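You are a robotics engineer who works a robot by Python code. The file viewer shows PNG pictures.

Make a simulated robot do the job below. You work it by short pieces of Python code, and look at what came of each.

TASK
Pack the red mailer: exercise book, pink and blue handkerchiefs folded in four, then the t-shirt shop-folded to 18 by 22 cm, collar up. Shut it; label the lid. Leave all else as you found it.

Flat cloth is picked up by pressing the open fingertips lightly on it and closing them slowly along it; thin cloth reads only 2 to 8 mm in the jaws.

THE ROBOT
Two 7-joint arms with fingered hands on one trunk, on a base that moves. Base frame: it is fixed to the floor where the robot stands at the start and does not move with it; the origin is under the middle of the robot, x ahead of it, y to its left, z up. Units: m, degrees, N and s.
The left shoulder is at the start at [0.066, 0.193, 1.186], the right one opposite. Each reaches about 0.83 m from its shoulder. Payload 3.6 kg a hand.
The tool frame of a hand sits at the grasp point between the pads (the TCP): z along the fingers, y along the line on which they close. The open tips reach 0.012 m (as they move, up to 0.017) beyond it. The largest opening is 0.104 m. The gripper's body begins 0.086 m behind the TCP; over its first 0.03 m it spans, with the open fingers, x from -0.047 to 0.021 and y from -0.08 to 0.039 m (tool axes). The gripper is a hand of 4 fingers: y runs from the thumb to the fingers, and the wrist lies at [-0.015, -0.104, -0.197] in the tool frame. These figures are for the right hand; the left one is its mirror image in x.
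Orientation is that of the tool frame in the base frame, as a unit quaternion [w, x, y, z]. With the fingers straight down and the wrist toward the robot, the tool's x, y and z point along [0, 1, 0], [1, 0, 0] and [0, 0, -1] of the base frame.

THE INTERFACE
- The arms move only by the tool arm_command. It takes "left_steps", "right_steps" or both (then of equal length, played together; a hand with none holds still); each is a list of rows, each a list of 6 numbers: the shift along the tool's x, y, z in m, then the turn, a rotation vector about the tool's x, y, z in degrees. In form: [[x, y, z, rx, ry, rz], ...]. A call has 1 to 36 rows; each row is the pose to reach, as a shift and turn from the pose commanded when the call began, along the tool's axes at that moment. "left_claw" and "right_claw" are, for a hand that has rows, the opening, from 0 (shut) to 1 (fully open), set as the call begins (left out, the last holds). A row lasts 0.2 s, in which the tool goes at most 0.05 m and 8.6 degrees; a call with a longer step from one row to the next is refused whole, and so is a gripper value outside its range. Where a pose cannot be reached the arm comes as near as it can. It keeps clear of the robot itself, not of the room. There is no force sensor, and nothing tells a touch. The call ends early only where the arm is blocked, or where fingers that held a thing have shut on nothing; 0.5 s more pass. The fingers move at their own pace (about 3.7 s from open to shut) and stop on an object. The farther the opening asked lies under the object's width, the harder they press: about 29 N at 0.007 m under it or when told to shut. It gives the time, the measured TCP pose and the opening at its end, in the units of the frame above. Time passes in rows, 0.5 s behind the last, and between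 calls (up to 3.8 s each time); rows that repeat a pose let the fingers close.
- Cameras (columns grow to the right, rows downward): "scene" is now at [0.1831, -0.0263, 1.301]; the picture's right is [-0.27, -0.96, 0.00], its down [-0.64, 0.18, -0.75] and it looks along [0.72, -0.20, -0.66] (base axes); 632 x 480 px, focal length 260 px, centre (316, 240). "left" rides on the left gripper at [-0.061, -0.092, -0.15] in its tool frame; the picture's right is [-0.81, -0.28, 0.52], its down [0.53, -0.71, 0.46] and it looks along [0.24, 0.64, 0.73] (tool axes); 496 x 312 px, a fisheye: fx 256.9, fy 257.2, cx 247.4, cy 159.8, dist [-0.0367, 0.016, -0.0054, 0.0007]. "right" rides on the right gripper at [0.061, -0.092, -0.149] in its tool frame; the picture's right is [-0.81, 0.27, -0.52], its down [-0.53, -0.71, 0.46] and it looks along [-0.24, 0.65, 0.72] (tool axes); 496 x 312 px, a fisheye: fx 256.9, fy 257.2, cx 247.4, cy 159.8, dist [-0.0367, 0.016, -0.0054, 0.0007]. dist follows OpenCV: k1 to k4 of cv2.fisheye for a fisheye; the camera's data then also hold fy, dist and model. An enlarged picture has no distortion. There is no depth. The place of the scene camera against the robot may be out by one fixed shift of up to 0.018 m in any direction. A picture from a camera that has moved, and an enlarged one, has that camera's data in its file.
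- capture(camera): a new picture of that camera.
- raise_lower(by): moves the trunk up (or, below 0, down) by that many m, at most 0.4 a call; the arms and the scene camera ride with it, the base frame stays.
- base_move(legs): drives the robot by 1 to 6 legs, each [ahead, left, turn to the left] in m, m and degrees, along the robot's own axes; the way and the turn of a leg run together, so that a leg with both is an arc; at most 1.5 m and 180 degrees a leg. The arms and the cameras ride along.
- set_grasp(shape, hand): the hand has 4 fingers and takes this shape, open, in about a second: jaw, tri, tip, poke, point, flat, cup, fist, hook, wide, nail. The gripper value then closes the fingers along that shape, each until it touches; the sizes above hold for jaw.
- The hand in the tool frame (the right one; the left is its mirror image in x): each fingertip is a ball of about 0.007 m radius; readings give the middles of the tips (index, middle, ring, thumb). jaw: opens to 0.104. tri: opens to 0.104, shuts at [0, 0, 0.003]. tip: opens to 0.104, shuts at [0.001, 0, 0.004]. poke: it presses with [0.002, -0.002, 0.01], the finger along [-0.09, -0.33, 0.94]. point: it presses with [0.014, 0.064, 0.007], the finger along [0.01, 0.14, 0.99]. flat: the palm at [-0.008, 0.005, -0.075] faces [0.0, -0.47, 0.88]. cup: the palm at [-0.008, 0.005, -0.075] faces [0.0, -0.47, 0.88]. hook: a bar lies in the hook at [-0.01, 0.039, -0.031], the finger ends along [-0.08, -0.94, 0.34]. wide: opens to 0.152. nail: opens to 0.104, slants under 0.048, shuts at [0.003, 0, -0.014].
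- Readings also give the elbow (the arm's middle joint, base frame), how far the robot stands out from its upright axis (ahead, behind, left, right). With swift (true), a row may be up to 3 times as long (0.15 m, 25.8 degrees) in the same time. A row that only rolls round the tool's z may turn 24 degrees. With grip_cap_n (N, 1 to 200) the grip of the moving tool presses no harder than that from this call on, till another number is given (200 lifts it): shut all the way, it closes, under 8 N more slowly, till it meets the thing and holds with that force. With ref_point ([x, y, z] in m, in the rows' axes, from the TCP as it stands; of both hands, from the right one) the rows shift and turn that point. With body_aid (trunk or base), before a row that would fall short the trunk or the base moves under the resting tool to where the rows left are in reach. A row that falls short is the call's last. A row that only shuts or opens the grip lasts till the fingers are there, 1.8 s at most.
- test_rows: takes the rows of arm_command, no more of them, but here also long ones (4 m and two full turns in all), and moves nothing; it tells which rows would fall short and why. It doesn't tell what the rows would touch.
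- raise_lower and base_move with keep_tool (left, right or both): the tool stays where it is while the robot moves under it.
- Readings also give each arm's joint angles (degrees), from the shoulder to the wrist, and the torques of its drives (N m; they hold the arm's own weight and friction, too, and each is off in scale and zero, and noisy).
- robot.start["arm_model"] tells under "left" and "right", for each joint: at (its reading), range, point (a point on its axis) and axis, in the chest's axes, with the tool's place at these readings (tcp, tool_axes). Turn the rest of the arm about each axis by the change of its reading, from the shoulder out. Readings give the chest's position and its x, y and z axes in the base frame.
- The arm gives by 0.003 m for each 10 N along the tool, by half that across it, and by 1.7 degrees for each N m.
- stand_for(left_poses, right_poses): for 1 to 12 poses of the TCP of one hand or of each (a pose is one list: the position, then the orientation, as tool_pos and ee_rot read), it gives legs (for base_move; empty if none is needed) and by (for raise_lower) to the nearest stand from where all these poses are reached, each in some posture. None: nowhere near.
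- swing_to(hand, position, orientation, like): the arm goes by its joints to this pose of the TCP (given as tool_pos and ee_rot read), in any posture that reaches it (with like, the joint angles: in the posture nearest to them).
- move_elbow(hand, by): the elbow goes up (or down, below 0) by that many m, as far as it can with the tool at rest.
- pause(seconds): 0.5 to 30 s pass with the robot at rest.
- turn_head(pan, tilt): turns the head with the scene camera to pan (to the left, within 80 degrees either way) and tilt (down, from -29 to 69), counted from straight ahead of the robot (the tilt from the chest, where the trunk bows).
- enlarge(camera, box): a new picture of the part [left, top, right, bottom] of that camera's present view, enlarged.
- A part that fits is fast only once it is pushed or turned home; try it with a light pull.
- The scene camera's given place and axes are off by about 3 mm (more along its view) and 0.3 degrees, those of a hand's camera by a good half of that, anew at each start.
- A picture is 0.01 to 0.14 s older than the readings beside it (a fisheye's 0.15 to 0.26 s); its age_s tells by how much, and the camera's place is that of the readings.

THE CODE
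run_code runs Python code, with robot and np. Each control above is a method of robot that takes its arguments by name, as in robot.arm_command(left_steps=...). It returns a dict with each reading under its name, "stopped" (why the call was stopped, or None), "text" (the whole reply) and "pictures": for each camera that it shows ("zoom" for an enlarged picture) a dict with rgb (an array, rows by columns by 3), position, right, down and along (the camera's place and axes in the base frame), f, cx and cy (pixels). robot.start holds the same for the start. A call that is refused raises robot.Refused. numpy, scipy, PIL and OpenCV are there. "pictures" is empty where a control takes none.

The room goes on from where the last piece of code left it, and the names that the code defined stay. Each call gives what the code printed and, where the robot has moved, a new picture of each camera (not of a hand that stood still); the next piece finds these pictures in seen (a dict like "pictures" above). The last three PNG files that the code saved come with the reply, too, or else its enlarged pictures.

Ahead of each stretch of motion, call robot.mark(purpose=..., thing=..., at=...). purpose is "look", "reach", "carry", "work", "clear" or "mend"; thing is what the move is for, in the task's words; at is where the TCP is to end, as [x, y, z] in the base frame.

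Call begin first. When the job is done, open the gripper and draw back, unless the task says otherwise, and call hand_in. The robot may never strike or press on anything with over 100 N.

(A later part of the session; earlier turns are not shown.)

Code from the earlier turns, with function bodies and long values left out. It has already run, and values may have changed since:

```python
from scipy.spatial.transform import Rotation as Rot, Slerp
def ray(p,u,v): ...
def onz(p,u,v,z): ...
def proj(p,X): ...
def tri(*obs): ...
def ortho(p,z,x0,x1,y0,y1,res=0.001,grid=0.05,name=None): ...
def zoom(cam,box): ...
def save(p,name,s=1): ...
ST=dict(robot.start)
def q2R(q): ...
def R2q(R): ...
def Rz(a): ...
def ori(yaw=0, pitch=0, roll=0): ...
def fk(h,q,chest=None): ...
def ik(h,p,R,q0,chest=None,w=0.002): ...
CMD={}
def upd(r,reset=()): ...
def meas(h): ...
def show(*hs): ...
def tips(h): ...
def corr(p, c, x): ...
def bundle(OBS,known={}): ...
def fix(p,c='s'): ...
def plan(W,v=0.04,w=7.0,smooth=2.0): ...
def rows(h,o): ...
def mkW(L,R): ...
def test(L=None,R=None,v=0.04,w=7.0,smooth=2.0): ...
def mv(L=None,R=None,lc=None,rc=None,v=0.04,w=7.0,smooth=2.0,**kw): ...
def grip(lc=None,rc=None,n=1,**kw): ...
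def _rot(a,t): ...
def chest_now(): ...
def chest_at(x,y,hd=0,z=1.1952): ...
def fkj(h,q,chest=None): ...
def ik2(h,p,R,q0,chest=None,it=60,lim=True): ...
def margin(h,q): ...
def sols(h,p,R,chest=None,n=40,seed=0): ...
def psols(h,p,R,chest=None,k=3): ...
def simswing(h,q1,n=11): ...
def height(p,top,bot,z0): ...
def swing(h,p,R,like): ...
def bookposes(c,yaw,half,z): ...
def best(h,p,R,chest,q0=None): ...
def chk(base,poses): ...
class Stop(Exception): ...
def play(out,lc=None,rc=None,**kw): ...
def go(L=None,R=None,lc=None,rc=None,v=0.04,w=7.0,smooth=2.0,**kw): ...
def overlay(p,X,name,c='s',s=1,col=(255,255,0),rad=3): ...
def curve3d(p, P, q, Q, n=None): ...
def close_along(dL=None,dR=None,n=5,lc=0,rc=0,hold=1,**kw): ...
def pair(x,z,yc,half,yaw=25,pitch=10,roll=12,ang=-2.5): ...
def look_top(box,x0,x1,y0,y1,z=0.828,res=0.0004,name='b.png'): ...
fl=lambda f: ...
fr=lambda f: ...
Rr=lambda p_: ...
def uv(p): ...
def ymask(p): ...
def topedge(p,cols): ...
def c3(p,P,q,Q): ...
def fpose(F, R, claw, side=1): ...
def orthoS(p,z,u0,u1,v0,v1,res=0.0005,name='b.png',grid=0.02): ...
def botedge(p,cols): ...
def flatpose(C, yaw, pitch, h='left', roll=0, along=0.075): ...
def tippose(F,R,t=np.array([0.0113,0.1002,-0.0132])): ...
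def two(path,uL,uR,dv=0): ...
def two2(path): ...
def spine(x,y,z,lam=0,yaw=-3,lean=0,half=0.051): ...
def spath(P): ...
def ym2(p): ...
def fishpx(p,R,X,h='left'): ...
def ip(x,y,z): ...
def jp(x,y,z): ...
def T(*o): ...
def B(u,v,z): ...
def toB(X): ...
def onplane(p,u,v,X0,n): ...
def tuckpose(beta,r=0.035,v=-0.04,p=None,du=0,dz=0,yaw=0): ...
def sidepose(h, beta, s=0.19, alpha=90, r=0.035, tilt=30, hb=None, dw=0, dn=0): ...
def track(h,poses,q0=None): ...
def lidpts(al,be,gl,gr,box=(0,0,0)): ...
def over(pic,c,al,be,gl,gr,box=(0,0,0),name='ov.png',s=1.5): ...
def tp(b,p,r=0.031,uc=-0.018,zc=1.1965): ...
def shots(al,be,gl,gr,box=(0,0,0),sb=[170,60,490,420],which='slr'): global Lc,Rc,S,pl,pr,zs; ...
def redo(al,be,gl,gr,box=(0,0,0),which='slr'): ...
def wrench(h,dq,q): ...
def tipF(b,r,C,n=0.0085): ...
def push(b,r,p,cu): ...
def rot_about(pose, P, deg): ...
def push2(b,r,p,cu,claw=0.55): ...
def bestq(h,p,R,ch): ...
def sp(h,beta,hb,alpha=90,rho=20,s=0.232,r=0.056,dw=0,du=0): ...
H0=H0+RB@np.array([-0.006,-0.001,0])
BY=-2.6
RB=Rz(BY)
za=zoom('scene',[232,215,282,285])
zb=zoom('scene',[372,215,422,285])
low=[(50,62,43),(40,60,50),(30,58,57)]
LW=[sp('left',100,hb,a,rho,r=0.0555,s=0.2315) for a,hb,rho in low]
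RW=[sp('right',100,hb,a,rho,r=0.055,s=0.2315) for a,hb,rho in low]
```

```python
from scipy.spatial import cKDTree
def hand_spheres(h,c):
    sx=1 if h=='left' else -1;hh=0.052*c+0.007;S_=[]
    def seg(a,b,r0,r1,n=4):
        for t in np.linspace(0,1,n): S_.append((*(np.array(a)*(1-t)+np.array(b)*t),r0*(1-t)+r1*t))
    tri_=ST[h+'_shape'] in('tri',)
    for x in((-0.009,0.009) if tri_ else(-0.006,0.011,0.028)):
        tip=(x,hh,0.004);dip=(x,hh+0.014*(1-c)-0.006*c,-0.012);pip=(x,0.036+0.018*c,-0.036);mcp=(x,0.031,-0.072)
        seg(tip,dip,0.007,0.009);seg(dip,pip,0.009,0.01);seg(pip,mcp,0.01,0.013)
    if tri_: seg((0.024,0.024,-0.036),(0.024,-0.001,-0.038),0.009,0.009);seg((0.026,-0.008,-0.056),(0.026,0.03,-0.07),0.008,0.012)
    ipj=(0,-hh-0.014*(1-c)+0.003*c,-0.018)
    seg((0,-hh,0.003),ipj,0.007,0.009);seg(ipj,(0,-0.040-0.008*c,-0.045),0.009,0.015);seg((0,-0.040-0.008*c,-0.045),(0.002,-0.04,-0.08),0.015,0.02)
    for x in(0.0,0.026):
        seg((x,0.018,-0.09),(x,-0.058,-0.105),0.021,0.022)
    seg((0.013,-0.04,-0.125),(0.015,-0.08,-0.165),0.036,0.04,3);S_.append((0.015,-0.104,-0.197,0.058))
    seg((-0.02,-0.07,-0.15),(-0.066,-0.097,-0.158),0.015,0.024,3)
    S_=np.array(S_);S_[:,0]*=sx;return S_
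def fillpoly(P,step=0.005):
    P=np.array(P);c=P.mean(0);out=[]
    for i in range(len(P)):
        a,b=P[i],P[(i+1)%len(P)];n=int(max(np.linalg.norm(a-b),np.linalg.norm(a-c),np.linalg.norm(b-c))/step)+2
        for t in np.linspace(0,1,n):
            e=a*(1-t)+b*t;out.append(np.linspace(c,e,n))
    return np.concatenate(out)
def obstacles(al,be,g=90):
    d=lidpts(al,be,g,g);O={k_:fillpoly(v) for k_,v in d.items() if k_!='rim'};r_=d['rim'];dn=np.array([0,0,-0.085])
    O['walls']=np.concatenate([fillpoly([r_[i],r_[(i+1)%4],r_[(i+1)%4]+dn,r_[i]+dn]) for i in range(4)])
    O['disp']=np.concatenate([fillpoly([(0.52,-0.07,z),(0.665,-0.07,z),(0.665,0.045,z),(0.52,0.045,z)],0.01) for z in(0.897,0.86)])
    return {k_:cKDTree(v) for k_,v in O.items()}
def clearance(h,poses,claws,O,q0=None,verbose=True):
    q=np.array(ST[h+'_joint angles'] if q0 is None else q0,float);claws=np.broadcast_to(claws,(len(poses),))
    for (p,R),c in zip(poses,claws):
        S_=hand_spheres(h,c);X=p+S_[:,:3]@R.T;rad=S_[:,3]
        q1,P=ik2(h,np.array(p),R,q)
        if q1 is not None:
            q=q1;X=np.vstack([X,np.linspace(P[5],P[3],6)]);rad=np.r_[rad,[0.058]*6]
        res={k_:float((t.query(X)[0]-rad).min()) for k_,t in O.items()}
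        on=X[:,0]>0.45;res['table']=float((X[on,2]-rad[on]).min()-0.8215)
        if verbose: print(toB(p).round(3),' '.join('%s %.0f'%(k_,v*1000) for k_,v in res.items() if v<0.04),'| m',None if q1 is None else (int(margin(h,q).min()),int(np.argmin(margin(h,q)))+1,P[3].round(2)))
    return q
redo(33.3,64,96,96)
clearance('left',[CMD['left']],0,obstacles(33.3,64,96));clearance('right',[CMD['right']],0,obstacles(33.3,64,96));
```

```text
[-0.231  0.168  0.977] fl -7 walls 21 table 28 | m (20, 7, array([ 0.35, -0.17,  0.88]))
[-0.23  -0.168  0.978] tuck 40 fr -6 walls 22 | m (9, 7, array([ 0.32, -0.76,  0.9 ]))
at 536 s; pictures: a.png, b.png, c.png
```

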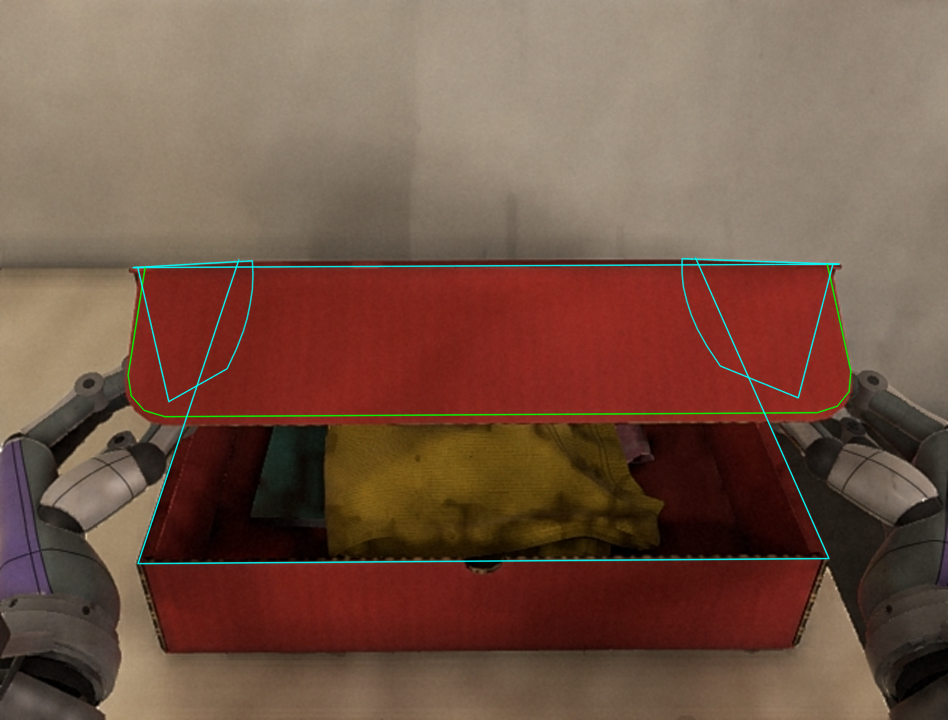

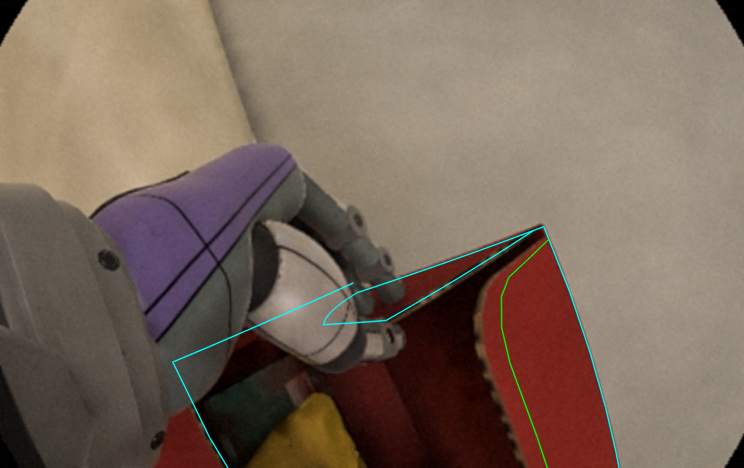

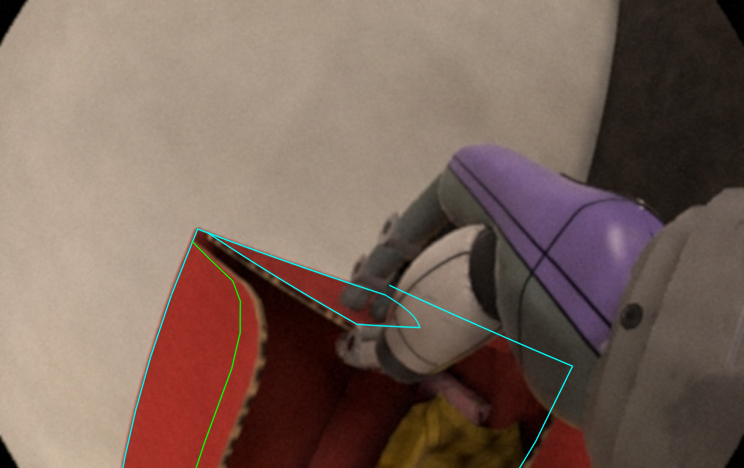

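```python
def lidpt(al,s,v,n=0.0):
    a=np.radians(al)   # point at distance s from the hinge, n above the lid's inner face
    return H0+RB@np.array([-s*np.cos(a)+(n-0.0022)*np.sin(a),v,s*np.sin(a)+(n-0.0022)*np.cos(a)])
RLt=ori(BY-40,8,0);tth=np.array([0,-0.008,0.003])
def lpress(al,s=0.105,v=0.075,n=0.010,R=None):
    R=RLt if R is None else R
    return (lidpt(al,s,v,n)-R@tth,R)
p0,R0_=CMD['left'];sl=Slerp([0,1],Rot.from_matrix([R0_,RLt]))
Lw=[(B(-0.240,0.174,0.977),R0_),(B(-0.268,0.185,0.980),R0_),(B(-0.275,0.235,0.99),sl(0.10).as_matrix()),(B(-0.245,0.255,1.04),sl(0.38).as_matrix()),(B(-0.16,0.215,1.085),sl(0.72).as_matrix()),(B(-0.095,0.11,1.04),RLt),lpress(33.2,n=0.022)]
out=plan({'left':Lw},[0.006,0.02,0.035,0.045,0.045,0.045,0.03],8,1.5)
O=obstacles(33.2,68,89)
clearance('left',out['left'],[0.05,0.1,0.15]+[0.25]*(len(out['left'])-3),O)
print(robot.test_rows(left_steps=rows('left',out['left']))['text'])
```

```text
[-0.232  0.169  0.977] tuck 35 fl -6 walls 23 table 28 | m (20, 7, array([ 0.35, -0.17,  0.88]))
[-0.237  0.172  0.977] tuck 35 fl -5 walls 26 | m (20, 7, array([ 0.34, -0.17,  0.88]))
[-0.247  0.177  0.978] tuck 35 fl 1 walls 31 | m (20, 7, array([ 0.33, -0.16,  0.88]))
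[-0.263  0.187  0.98 ] tuck 36 fl 15 walls 38 | m (19, 7, array([ 0.32, -0.15,  0.89]))
[-0.272  0.211  0.985] fl 26 | m (19, 7, array([ 0.32, -0.1 ,  0.91]))
[-0.272  0.234  0.993] disp 36 | m (19, 7, array([ 0.32, -0.05,  0.94]))
[-0.266  0.241  1.004] disp 39 | m (20, 7, array([ 0.34, -0.01,  0.98]))
[-0.26   0.245  1.016]  | m (21, 7, array([0.36, 0.01, 1.02]))
[-0.253  0.25   1.027]  | m (22, 7, array([0.38, 0.03, 1.06]))
[-0.245  0.253  1.038]  | m (25, 7, array([0.39, 0.05, 1.1 ]))
[-0.232  0.249  1.047]  | m (29, 4, array([0.42, 0.05, 1.13]))
[-0.216  0.241  1.056]  | m (33, 4, array([0.44, 0.05, 1.17]))
[-0.2    0.234  1.064]  | m (24, 3, array([0.47, 0.03, 1.21]))
[-0.184  0.226  1.072]  | m (8, 3, array([0.5 , 0.01, 1.26]))
[-0.168  0.218  1.08 ]  | m (0, 3, array([ 0.52, -0.02,  1.3 ]))
[-0.153  0.203  1.079]  | m None
[-0.138  0.179  1.07 ] lid 37 fl 37 | m None
[-0.123  0.155  1.059] lid 37 fl 39 | m None
[-0.108  0.132  1.049] lid 38 | m None
[-0.095  0.109  1.036] lid 36 | m (0, 3, array([ 0.62, -0.19,  1.31]))
[-0.084  0.091  1.016] lid 25 | m (0, 3, array([ 0.63, -0.21,  1.29]))
[-0.075  0.076  0.996] lid 13 | m (1, 3, array([ 0.64, -0.22,  1.27]))
[-0.071  0.07   0.988] lid 9 | m (1, 3, array([ 0.64, -0.23,  1.26]))
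every row is in reach
left fingertips at the last pose, as now bent (base frame): [[0.986, -0.435, 0.985], [1.001, -0.425, 0.985], [0.993, -0.396, 1.053], [0.977, -0.413, 0.983]]
at 536 s; pictures: scene
```

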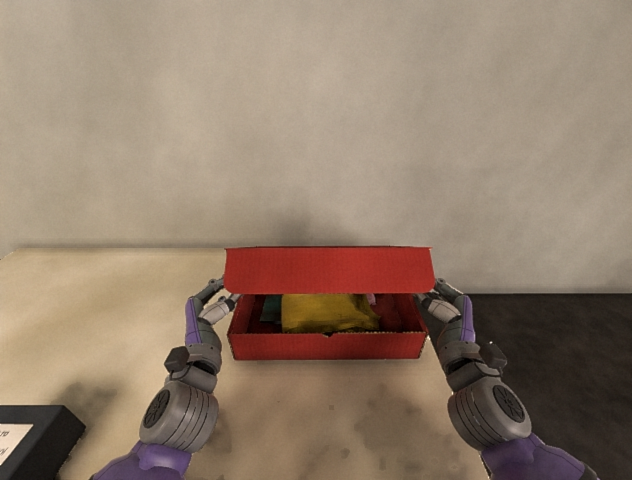

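```python
def bestall(h,p,R,ch=None):
    res=[]
    for q3 in(-110,-80,-50,-20):
      for q5,q7 in((60,40),(20,100),(90,0)):
        q,P=ik2(h,np.array(p,float),R,[80,45,q3,90,q5,-60,q7],ch)
        if q is not None and q[5]<0: res.append((margin(h,q).min(),q,P))
    return max(res,key=lambda x:x[0]) if res else None
for yaw,pit,s in((-40,8,0.105),(-30,8,0.115),(-30,14,0.115)):
    for al in(33,13,1):
        pose=lpress(al,s=s,R=ori(BY+yaw,pit,0));b=bestall('left',*pose);print(yaw,pit,s,al,int(b[0]),b[1].round(0),end=' ');clearance('left',[pose],0,obstacles(al,100),b[1])
def thumbpose(al,be,p=38,r=0.055,v=-0.03,n=0.009,claw=1.0,yaw=0):
    a=np.radians(al);t=np.radians(be-al)
    C=np.array([-0.287*np.cos(a)-0.001*np.sin(a),0.910+0.287*np.sin(a)-0.001*np.cos(a)])
    F=C+r*np.array([-np.cos(t),-np.sin(t)])+n*np.array([-np.sin(t),np.cos(t)])
    return fpose(B(F[0],v,F[1]),ori(BY+yaw,p,0),claw,-1)
for al,be,p in((33,68,25),(28,85,30),(22,103,38),(16,103,40),(12,100,42)):
    pose=thumbpose(al,be,p);b=bestall('right',*pose);print(al,be,int(b[0]),b[1].round(0),b[2][5].round(2),end=' ');clearance('right',[pose],1,obstacles(al,be),b[1])
```

```text
-40 8 0.105 33 43 [113.  21. -88.  54.  93. -44. -10.] [-0.078  0.07   0.978] lid 4 | m (43, 2, array([ 0.64, -0.18,  1.17]))
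-40 8 0.105 13 46 [111.  24. -92.  61.  91. -39.  -5.] [-0.095  0.07   0.945] lid 3 | m (46, 2, array([ 0.64, -0.16,  1.16]))
-40 8 0.105 1 46 [106.  24. -86.  62.  84. -40.  -4.] [-0.099  0.07   0.924] lid 3 | m (46, 2, array([ 0.63, -0.16,  1.13]))
-30 8 0.115 33 46 [113.  23. -87.  64.  76. -46.  15.] [-0.086  0.071  0.983] lid 4 | m (46, 2, array([ 0.64, -0.16,  1.17]))
-30 8 0.115 13 49 [110.  26. -90.  70.  71. -42.  21.] [-0.104  0.071  0.948] lid 3 | m (49, 2, array([ 0.63, -0.15,  1.15]))
-30 8 0.115 1 49 [107.  26. -90.  71.  68. -41.  22.] [-0.108  0.071  0.924] lid 3 | m (49, 2, array([ 0.63, -0.15,  1.14]))
-30 14 0.115 33 50 [113.  27. -90.  71.  71. -38.  22.] [-0.086  0.071  0.984] lid 4 tuck 26 fl 38 | m (50, 2, array([ 0.63, -0.14,  1.17]))
-30 14 0.115 13 52 [108.  30. -89.  76.  62. -37.  27.] [-0.104  0.071  0.948] lid 4 | m (52, 2, array([ 0.62, -0.13,  1.14]))
-30 14 0.115 1 52 [105.  30. -89.  76.  59. -35.  29.] [-0.109  0.071  0.925] lid 3 | m (52, 2, array([ 0.62, -0.13,  1.13]))
33 68 19 [104.  35. -73. 125.  25. -95.  77.] [ 0.63 -0.52  1.2 ] [-0.239 -0.03   1.069] tuck 2 | m (19, 4, array([ 0.58, -0.8 ,  1.14]))
28 85 16 [ 75.  26. -52. 127.   0. -96.  56.] [ 0.62 -0.52  1.15] [-0.242 -0.03   1.035] lid 36 tuck 2 | m (16, 4, array([ 0.55, -0.76,  1.01]))
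22 103 17 [ 64.  27. -53. 127. -16. -85.  58.] [ 0.61 -0.52  1.09] [-0.239 -0.03   1.002] lid 24 tuck 2 | m (17, 4, array([ 0.51, -0.76,  0.97]))
16 103 18 [ 50.  21. -44. 126. -26. -75.  50.] [ 0.6  -0.52  1.06] [-0.245 -0.03   0.974] lid 20 tuck 2 walls 20 | m (18, 4, array([ 0.46, -0.73,  0.92]))
12 100 19 [ 51.  26. -51. 125. -30. -74.  59.] [ 0.59 -0.52  1.03] [-0.25  -0.03   0.956] lid 21 tuck 2 walls 0 | m (19, 4, array([ 0.46, -0.75,  0.93]))
at 536 s; pictures: none, as the robot has not moved
```

```python
RLt=ori(BY-30,8,0);SL=0.115;VL=0.085
def lpress(al,s=None,v=None,n=0.010,R=None):
    R=RLt if R is None else R
    return (lidpt(al,SL if s is None else s,VL if v is None else v,n)-R@tth,R)
p0,R0_=CMD['left'];sl=Slerp([0,1],Rot.from_matrix([R0_,RLt]))
W1=[(B(-0.240,0.174,0.977),R0_),(B(-0.268,0.185,0.980),R0_),(B(-0.275,0.235,0.99),sl(0.10).as_matrix()),(B(-0.245,0.255,1.04),sl(0.38).as_matrix())]
W2=[(B(-0.17,0.215,1.085),sl(0.72).as_matrix()),(B(-0.105,0.12,1.045),RLt),lpress(33.2,n=0.022)]
out=plan({'left':W1+W2},[0.005,0.02,0.035,0.045,0.045,0.045,0.03],8,1.5)
print(len(out['left']),robot.test_rows(left_steps=rows('left',out['left']))['text'][:60])
robot.mark(purpose='reach',thing='red mailer lid',at=[float(a) for a in W2[-1][0]])
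play({'left':out['left'][:7]},lc=0.22)
show();shots(33.2,68,89,96,sb=[200,170,450,380],which='sl')
rest=out['left'][7:]
```

```text
23 every row is in reach
left fingertips at the last pose, as n
left pos [ 0.796  -0.2458  0.9998] err [ 0.0003 -0.0006 -0.0004] rot err 0.0 w 0.0244 q [15.8, 45.0, -8.0, 124.8, -24.3, -21.9, 147.0] elb [0.333, -0.031, 0.962]
right pos [ 0.8157 -0.6542  0.9779] err [ 0.0001 -0.0009  0.0003] rot err 0.8 w 0.0047 q [21.9, 25.3, -13.1, 116.5, -44.1, -26.4, 162.6] elb [0.324, -0.761, 0.9]
t 537.6 base [0.2655, -0.4395, -2.0] chest [0.3124, -0.4408, 1.1957]
at 538 s; pictures: scene, right, left, a.png, b.png
```

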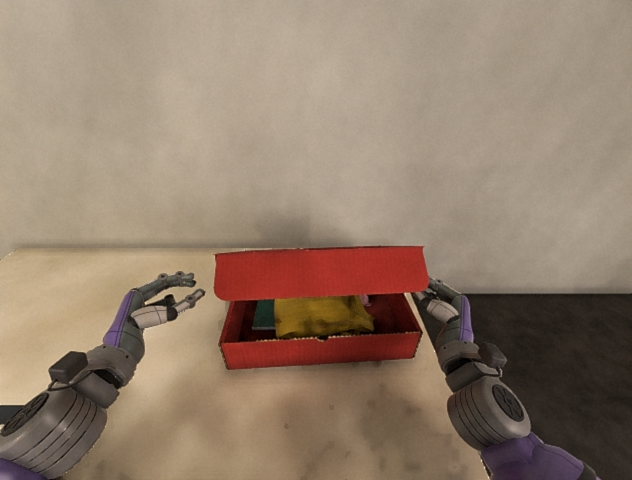

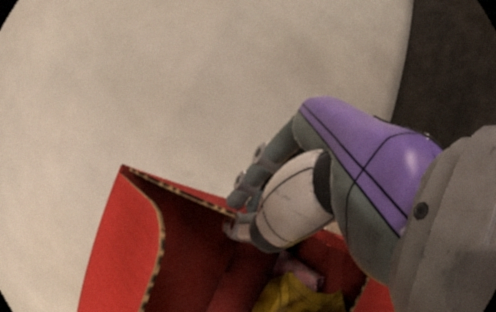

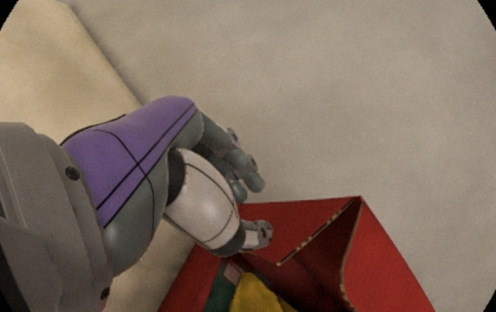

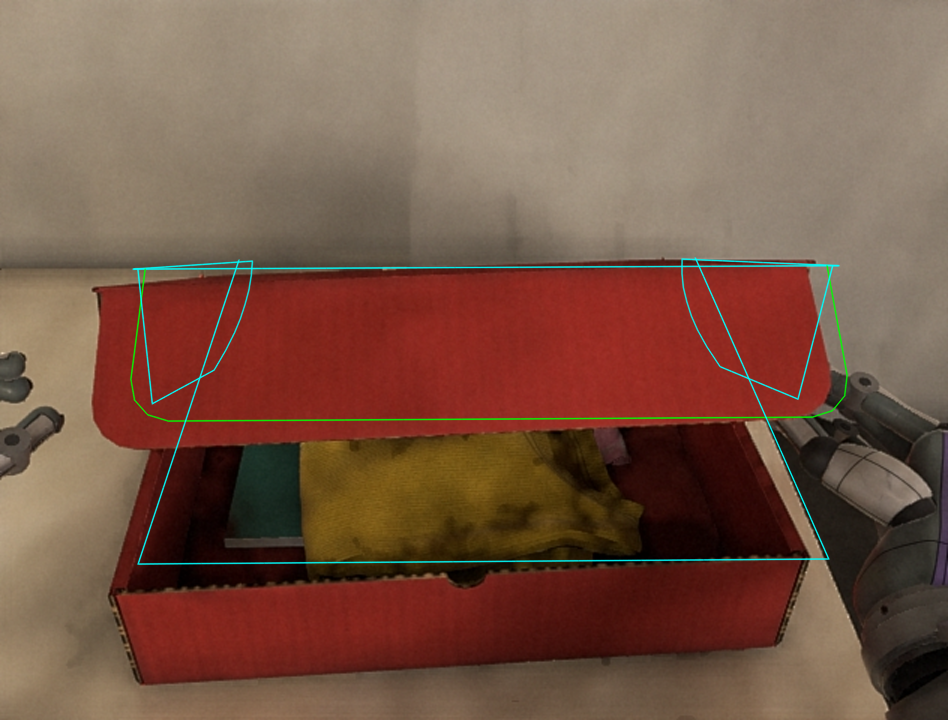

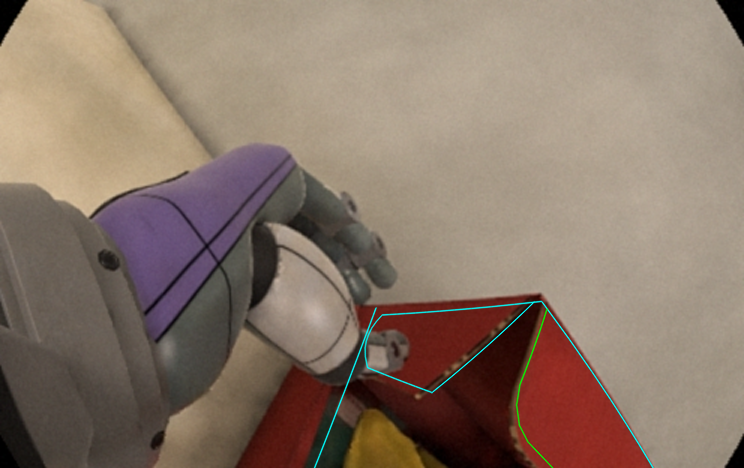

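```python
za=zoom('scene',[205,240,325,380]);zb=zoom('scene',[320,235,440,375]);save(za,'a.png',1.5);save(zb,'b.png',1.5)
zc=zoom('left',[230,170,420,312]);save(zc,'c.png',1.5)
```

```text
at 538 s; pictures: a.png, b.png, c.png
```

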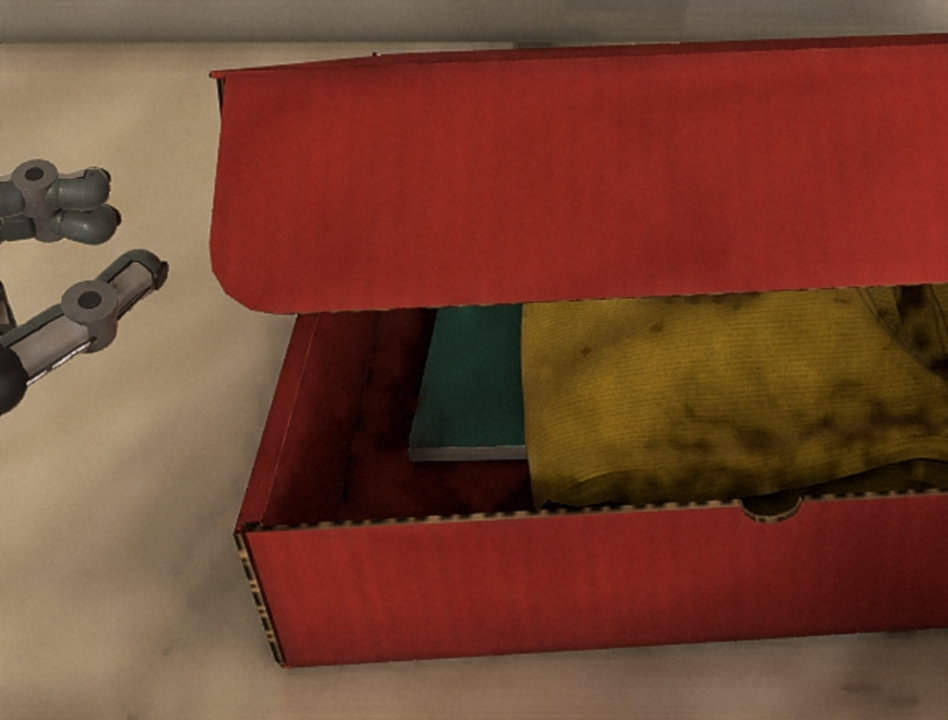

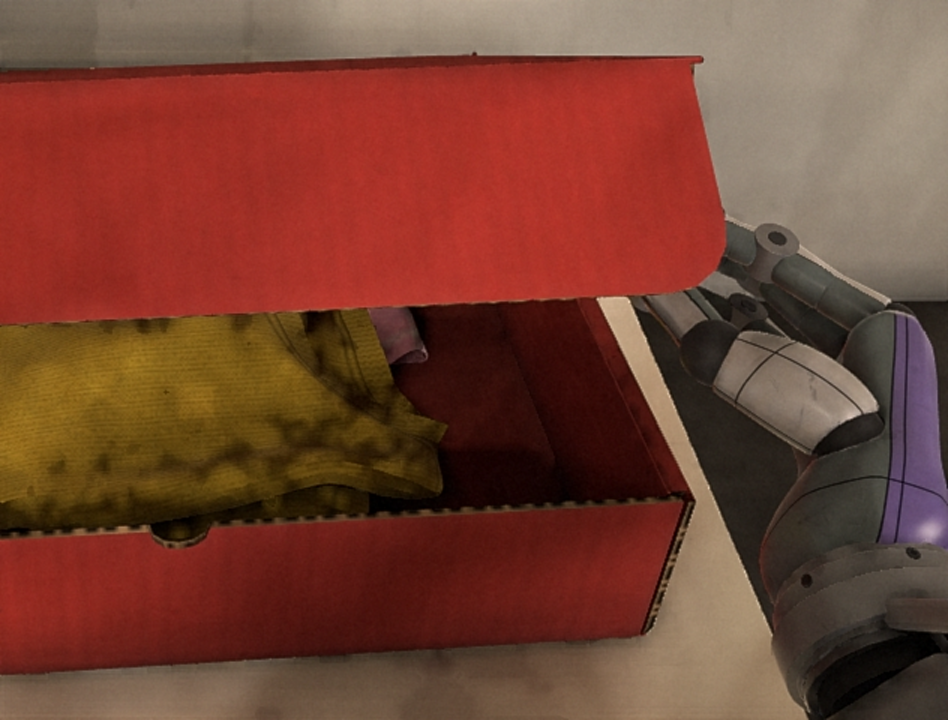

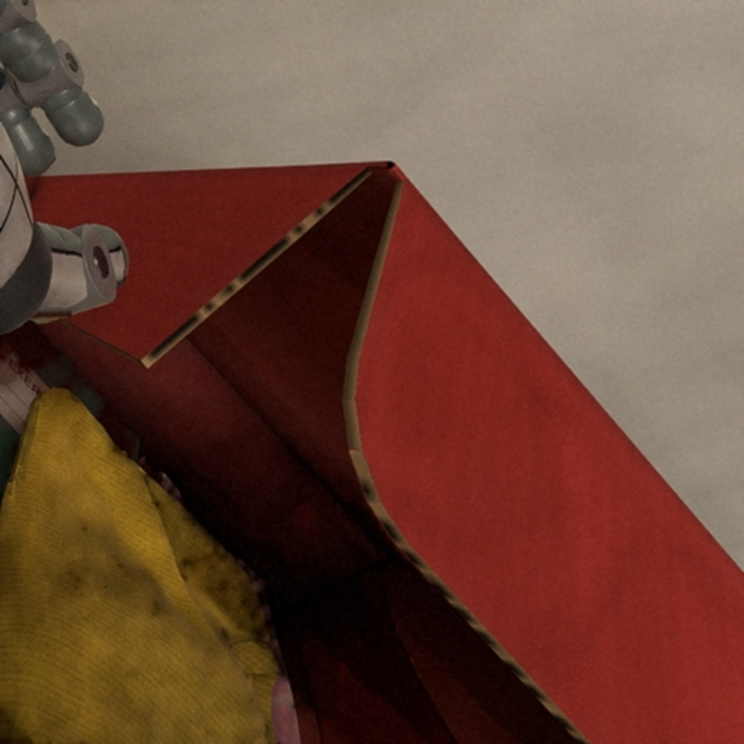

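```python
# reference: box-frame places of the same features as last measured (old frame -> current frame)
Hold=np.array([1.0595,-0.4955,0]);Rold=Rz(-3.0)
REF={k_:toB(Hold+Rold@np.array(v)) for k_,v in {'FLt':(-0.2998,0.1851,0.908),'FRt':(-0.2969,-0.1926,0.908),'FLb':(-0.2984,0.1854,0.8215),'FRb':(-0.2942,-0.1949,0.8215),'notch':(-0.2966,-0.0039,0.908)}.items()}
print(REF)
def fitbox(obs):
    P=np.array([REF[k_][:2] for k_,_ in obs]);Q=np.array([toB(X)[:2] for _,X in obs])
    Pc,Qc=P-P.mean(0),Q-Q.mean(0);th=np.arctan2((Pc[:,0]*Qc[:,1]-Pc[:,1]*Qc[:,0]).sum(),(Pc*Qc).sum())
    Rm=np.array([[np.cos(th),-np.sin(th)],[np.sin(th),np.cos(th)]]);t=Q.mean(0)-Rm@P.mean(0)
    print('shift',t.round(4),'yaw',np.degrees(th).round(2),'res',(Q-(P@Rm.T+t)).round(4).tolist());return t,np.degrees(th)
def setbox(t,th):
    global H0,BY,RB
    H0=H0+RB@np.array([t[0],t[1],0]);BY=BY+th;RB=Rz(BY);print('H0',H0.round(4),'BY',round(BY,2))
A=fix(za,'s');Bq=fix(zb,'s')
t,th=fitbox([(k_,onz(p,u/1.5,v/1.5,REF[k_][2])) for k_,p,u,v in[('FLt',A,234,531),('FRt',Bq,695,499),('FLb',A,282,667),('FRb',Bq,648,634),('notch',A,772,497)]])
setbox(t,th)
Z=fix(zc,'l')
for nm,a,b in[('TL',(210,75),(394,164)),]:
    X,e=tri((A,a[0]/1.5,a[1]/1.5),(Z,b[0]/1.5,b[1]/1.5));print(nm,toB(X).round(4),e)
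redo(32.7,68,89,89)
```

```text
{'FLt': array([-0.2925,  0.1881,  0.908 ]), 'FRt': array([-0.2922, -0.1896,  0.908 ]), 'FLb': array([-0.2911,  0.1884,  0.8215]), 'FRb': array([-0.2895, -0.1919,  0.8215]), 'notch': array([-0.2906, -0.0009,  0.908 ])}
shift [-0.0122  0.0259] yaw 3.06 res [[-0.0002, 0.0002], [0.0002, -0.0002], [0.0002, -0.0006], [-0.0003, 0.0008], [0.0001, -0.0002]]
H0 [ 1.0424 -0.4697  0.91  ] BY 0.46
TL [-0.2411  0.1769  1.0671] [0.0002, 0.0002]
at 538 s; pictures: a.png, b.png, c.png
```

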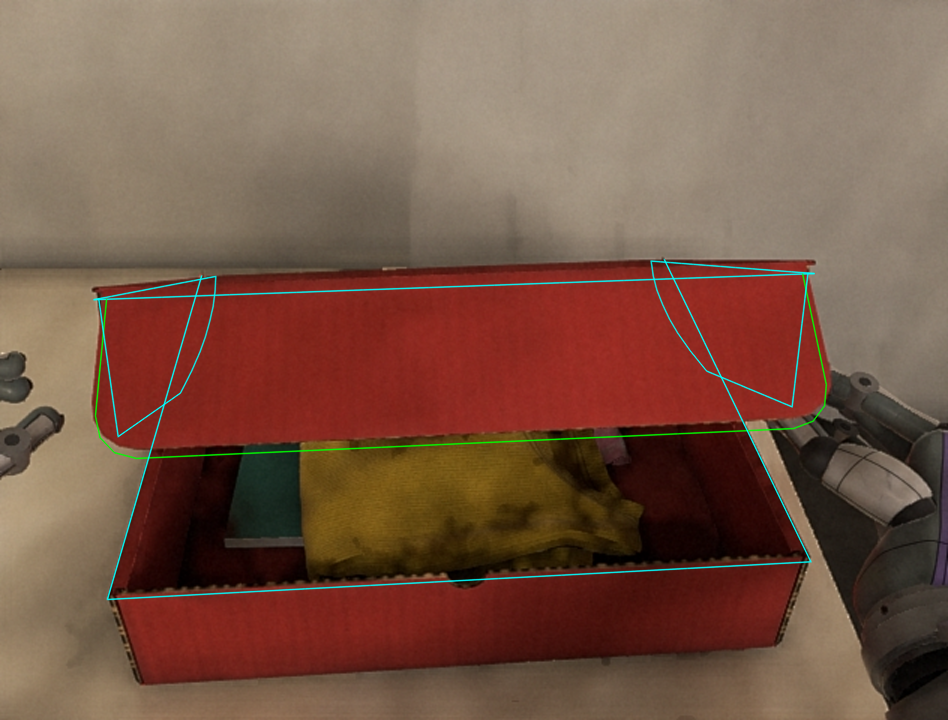

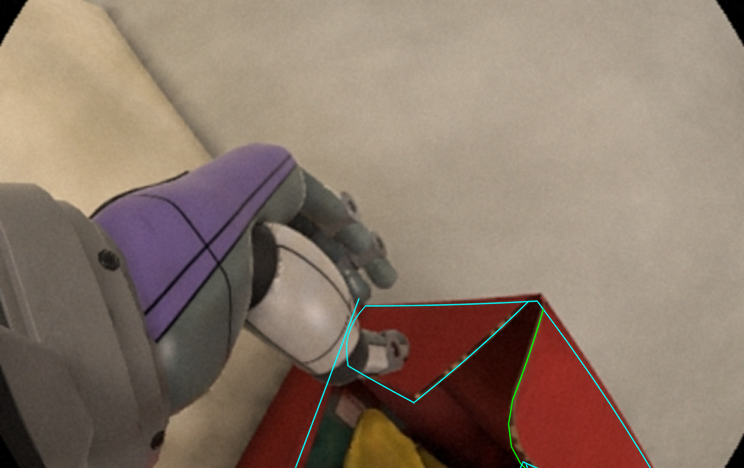

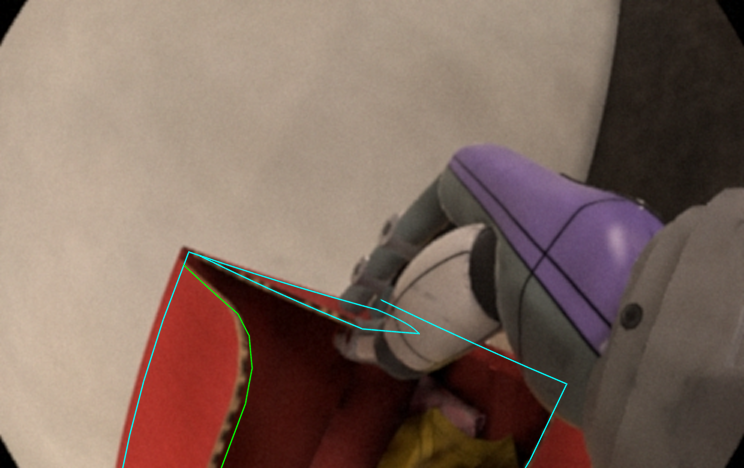

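```python
RLt=ori(BY-30,8,0);VL=0.075
p0,R0_=CMD['left'];sl=Slerp([0,1],Rot.from_matrix([R0_,RLt]))
W=[(B(-0.225,0.245,1.045),sl(0.30).as_matrix()),(B(-0.165,0.205,1.085),sl(0.68).as_matrix()),(B(-0.105,0.11,1.045),RLt),lpress(33.5,n=0.025),lpress(33.5,n=0.0095)]
out=plan({'left':W},[0.04,0.045,0.045,0.035,0.008],8,1.5)
clearance('left',out['left'],0.1,obstacles(33.5,68,89))
txt=robot.test_rows(left_steps=rows('left',out['left']))['text'];print(txt[:60]);assert 'every row' in txt
robot.mark(purpose='reach',thing='red mailer lid',at=[float(a) for a in W[-1][0]])
play(out,lc=0)
show();print([toB(t).round(4) for t in tips('left')]);shots(33.5,68,89,89,sb=[190,170,440,380])
```

```text
[-0.243  0.228  1.004] fl 33 | m (19, 4, array([ 0.34, -0.02,  0.98]))
[-0.238  0.233  1.015] fl 39 | m (19, 4, array([0.36, 0.01, 1.02]))
[-0.233  0.238  1.027]  | m (19, 4, array([0.37, 0.04, 1.06]))
[-0.228  0.242  1.039]  | m (21, 4, array([0.39, 0.05, 1.11]))
[-0.219  0.241  1.049]  | m (23, 4, array([0.4 , 0.05, 1.14]))
[-0.206  0.233  1.057]  | m (26, 4, array([0.42, 0.05, 1.15]))
[-0.194  0.224  1.066] lid 39 fl 39 | m (29, 4, array([0.45, 0.04, 1.16]))
[-0.181  0.216  1.074] lid 39 fl 39 | m (33, 4, array([0.47, 0.03, 1.16]))
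[-0.169  0.206  1.081]  | m (37, 4, array([0.49, 0.02, 1.17]))
[-0.154  0.188  1.078]  | m (42, 4, array([0.52, 0.  , 1.17]))
[-0.14   0.165  1.068] lid 39 fl 40 | m (47, 4, array([ 0.55, -0.02,  1.18]))
[-0.125  0.141  1.058] lid 39 | m (53, 4, array([ 0.58, -0.05,  1.18]))
[-0.11   0.118  1.047] lid 39 | m (54, 1, array([ 0.6 , -0.08,  1.19]))
[-0.095  0.097  1.028] lid 32 | m (54, 1, array([ 0.62, -0.11,  1.18]))
[-0.082  0.079  1.005] lid 20 | m (52, 2, array([ 0.63, -0.13,  1.17]))
[-0.08   0.071  0.992] lid 10 | m (50, 2, array([ 0.63, -0.14,  1.17]))
[-0.084  0.071  0.986] lid 3 | m (51, 2, array([ 0.63, -0.14,  1.16]))
[-0.085  0.071  0.984] lid 0 tuck 39 | m (51, 2, array([ 0.63, -0.14,  1.16]))
every row is in reach
left fingertips at the last pose, as n
left pos [ 0.9569 -0.3992  0.9836] err [ 0.0004 -0.     -0.    ] rot err 0.2 w 0.0 q [108.3, 28.5, -79.9, 72.8, 66.4, -50.6, 20.8] elb [0.628, -0.136, 1.15]
right pos [ 0.8158 -0.6535  0.9774] err [ 0.0002 -0.0002 -0.0002] rot err 0.7 w 0.0046 q [22.0, 25.5, -13.3, 116.5, -43.8, -26.5, 162.6] elb [0.324, -0.762, 0.901]
t 541.6 base [0.2655, -0.4395, -2.0] chest [0.3126, -0.4407, 1.1955]
[array([-0.0856,  0.0628,  0.9798]), array([-0.0778,  0.077 ,  0.9806]), array([-0.0854,  0.0996,  1.0428]), array([-0.0901,  0.0739,  0.9797])]
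at 542 s; pictures: scene, left, a.png, b.png, c.png
```

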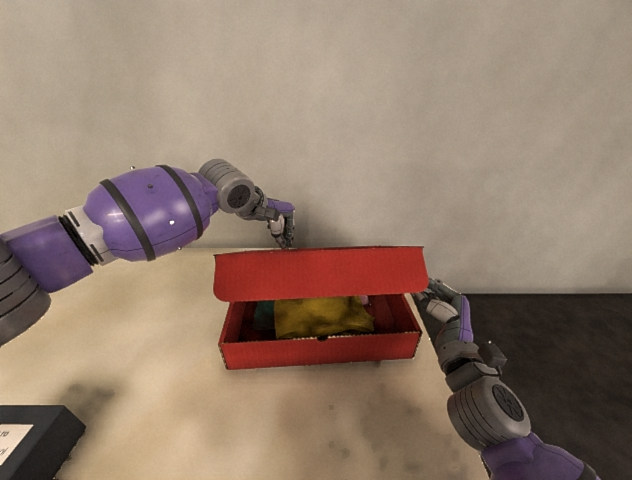

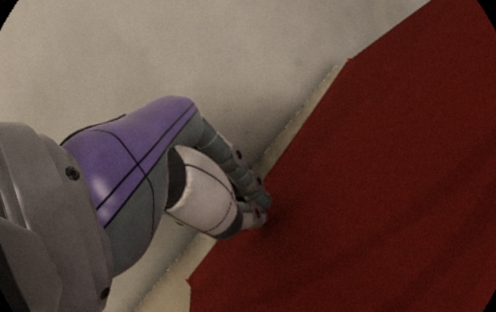

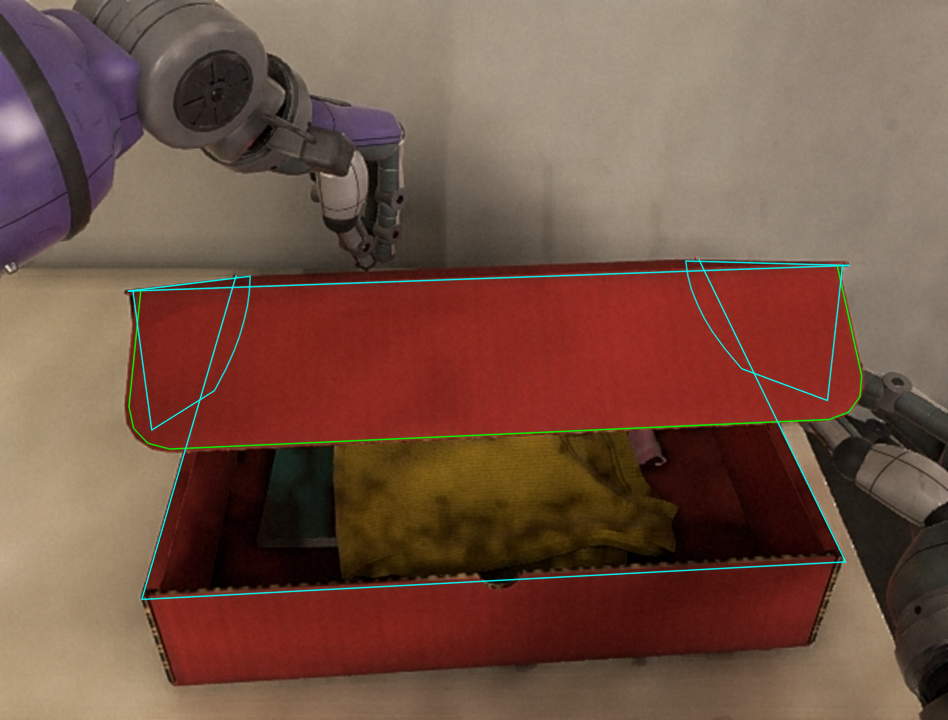

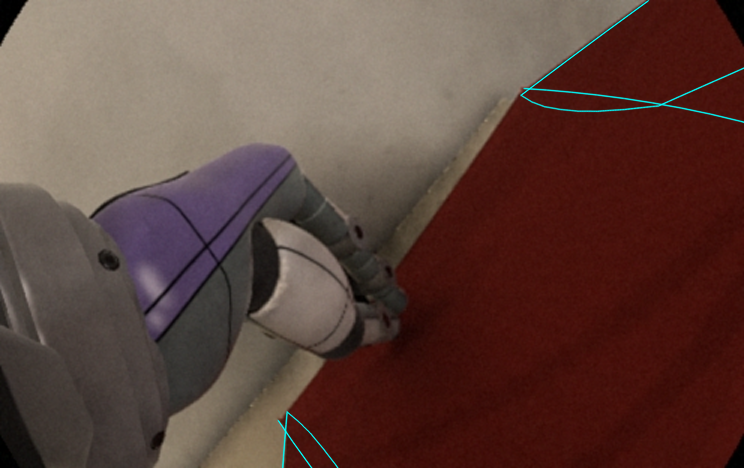

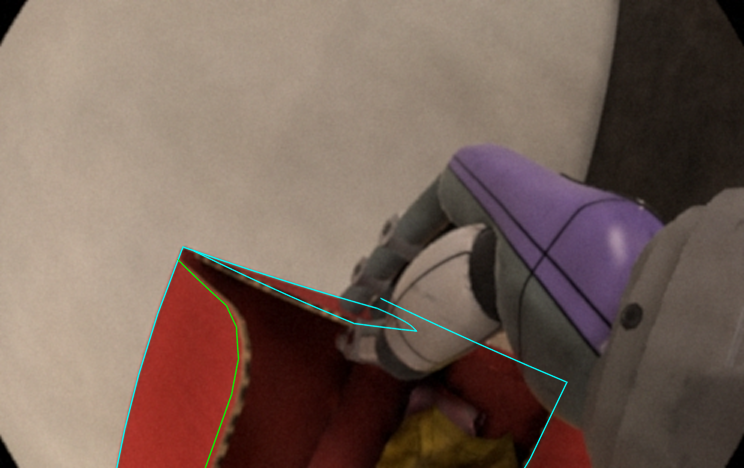

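```python
VTH=-0.03
def thumbpose(al,be,p=38,r=0.053,v=None,n=0.009,claw=1.0,yaw=0):
    a=np.radians(al);t=np.radians(be-al);v=VTH if v is None else v
    C=np.array([-0.287*np.cos(a)-0.001*np.sin(a),0.910+0.287*np.sin(a)-0.001*np.cos(a)])
    F=C+r*np.array([-np.cos(t),-np.sin(t)])+n*np.array([-np.sin(t),np.cos(t)])
    return fpose(B(F[0],v,F[1]),ori(BY+yaw,p,0),claw,-1)
p0,R0_=CMD['right'];print(toB(p0));tgt=thumbpose(33.5,68,27,n=0.022);sl=Slerp([0,1],Rot.from_matrix([R0_,tgt[1]]))
u0,v0,z0=toB(p0)
W=[(B(u0-0.03,v0-0.008,z0+0.003),R0_),(B(u0-0.035,v0-0.07,z0+0.02),sl(0.10).as_matrix()),(B(-0.245,-0.265,1.06),sl(0.40).as_matrix()),(B(-0.245,-0.19,1.115),sl(0.75).as_matrix()),(B(-0.255,-0.07,1.105),sl(0.97).as_matrix()),tgt]
out=plan({'right':W},[0.025,0.035,0.045,0.045,0.045,0.03],8,1.5)
O=obstacles(33.5,68,89);O['bottle']=cKDTree(np.array([(0.53+0.03*np.cos(a),-0.80+0.03*np.sin(a),z) for a in np.linspace(0,6.3,12) for z in(0.85,0.8)]))
SLh=hand_spheres('left',0);XL=CMD['left'][0]+SLh[:,:3]@CMD['left'][1].T
O['lefthand']=cKDTree(np.concatenate([XL+SLh[:,3:]*np.array(d) for d in((0,-1,0),(-1,0,0),(0,0,-1),(-0.7,-0.7,0),(0,0,1))]))
N=len(out['right']);clearance('right',out['right'],np.minimum(1,0.25+0.054*np.arange(1,N+1)),O)
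print(robot.test_rows(right_steps=rows('right',out['right']))['text'][:200])
```

```text
[-0.2283 -0.1817  0.9776]
[-0.236 -0.184  0.978] tuck 36 fr 7 walls 33 | m (8, 7, array([ 0.32, -0.77,  0.9 ]))
[-0.253 -0.194  0.982] tuck 37 fr 8 | m (8, 7, array([ 0.3 , -0.78,  0.91]))
[-0.261 -0.22   0.989] fr 20 | m (8, 7, array([ 0.29, -0.81,  0.93]))
[-0.262 -0.246  0.999]  | m (9, 7, array([ 0.29, -0.85,  0.96]))
[-0.259 -0.255  1.013]  | m (11, 7, array([ 0.3 , -0.89,  1.  ]))
[-0.254 -0.258  1.029]  | m (14, 7, array([ 0.32, -0.91,  1.04]))
[-0.25  -0.262  1.044]  | m (17, 4, array([ 0.33, -0.93,  1.09]))
[-0.246 -0.261  1.059]  | m (16, 4, array([ 0.34, -0.94,  1.13]))
[-0.245 -0.249  1.072]  | m (14, 4, array([ 0.35, -0.94,  1.14]))
[-0.245 -0.233  1.083] tuck 34 | m (12, 4, array([ 0.36, -0.94,  1.13]))
[-0.245 -0.217  1.095] lid 39 tuck 28 | m (10, 4, array([ 0.38, -0.94,  1.12]))
[-0.245 -0.201  1.107] tuck 31 | m (10, 4, array([ 0.41, -0.93,  1.12]))
[-0.246 -0.176  1.113] tuck 35 | m (9, 4, array([ 0.44, -0.91,  1.11]))
[-0.249 -0.137  1.111] tuck 36 | m (8, 4, array([ 0.49, -0.88,  1.1 ]))
[-0.253 -0.097  1.107] tuck 36 | m (9, 4, array([ 0.54, -0.85,  1.1 ]))
[-0.252 -0.062  1.1  ] tuck 31 | m (11, 4, array([ 0.57, -0.81,  1.1 ]))
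[-0.247 -0.039  1.089] tuck 20 | m (14, 4, array([ 0.58, -0.79,  1.1 ]))
[-0.245 -0.03   1.085] tuck 15 | m (15, 6, array([ 0.58, -0.78,  1.1 ]))
every row is in reach
right fingertips at the last pose, as now bent (base frame): [[0.805, -0.495, 1.085], [0.809, -0.511, 1.087], [0.801, -0.529, 1.087], [0.788, -0.502, 1.077]]
at 542 s; pictures: scene
```

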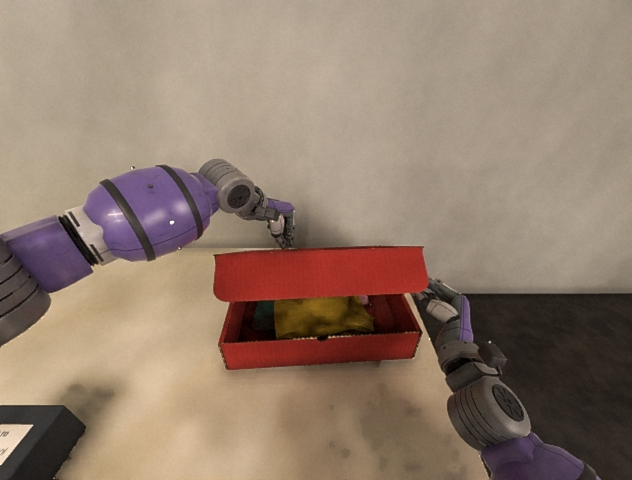

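```python
robot.mark(purpose='reach',thing='red mailer tuck flap',at=[float(a) for a in tgt[0]])
o2={'right':[(p0,R0_)]*2+out['right']}
play(o2,rc=1.0)
show();print([toB(t).round(4) for t in tips('right')]);shots(33.5,68,89,89,sb=[190,170,440,380])
```

```text
left pos [ 0.957  -0.3996  0.9835] err [ 0.0005 -0.0004 -0.0001] rot err 0.2 w 0.0 q [108.3, 28.4, -79.8, 72.8, 66.5, -50.6, 20.8] elb [0.628, -0.137, 1.15]
right pos [ 0.7982 -0.5016  1.0854] err [0.0003 0.0001 0.0003] rot err 0.3 w 0.1024 q [95.5, 30.9, -62.0, 128.2, 19.5, -99.5, 67.7] elb [0.585, -0.782, 1.098]
t 547.7 base [0.2655, -0.4395, -2.0] chest [0.3127, -0.4406, 1.1953]
[array([-0.1923, -0.0235,  1.1089]), array([-0.1907, -0.0406,  1.1086]), array([-0.1915, -0.0582,  1.1121]), array([-0.2962, -0.0296,  1.0571])]
at 548 s; pictures: scene, right, a.png, b.png, c.png
```

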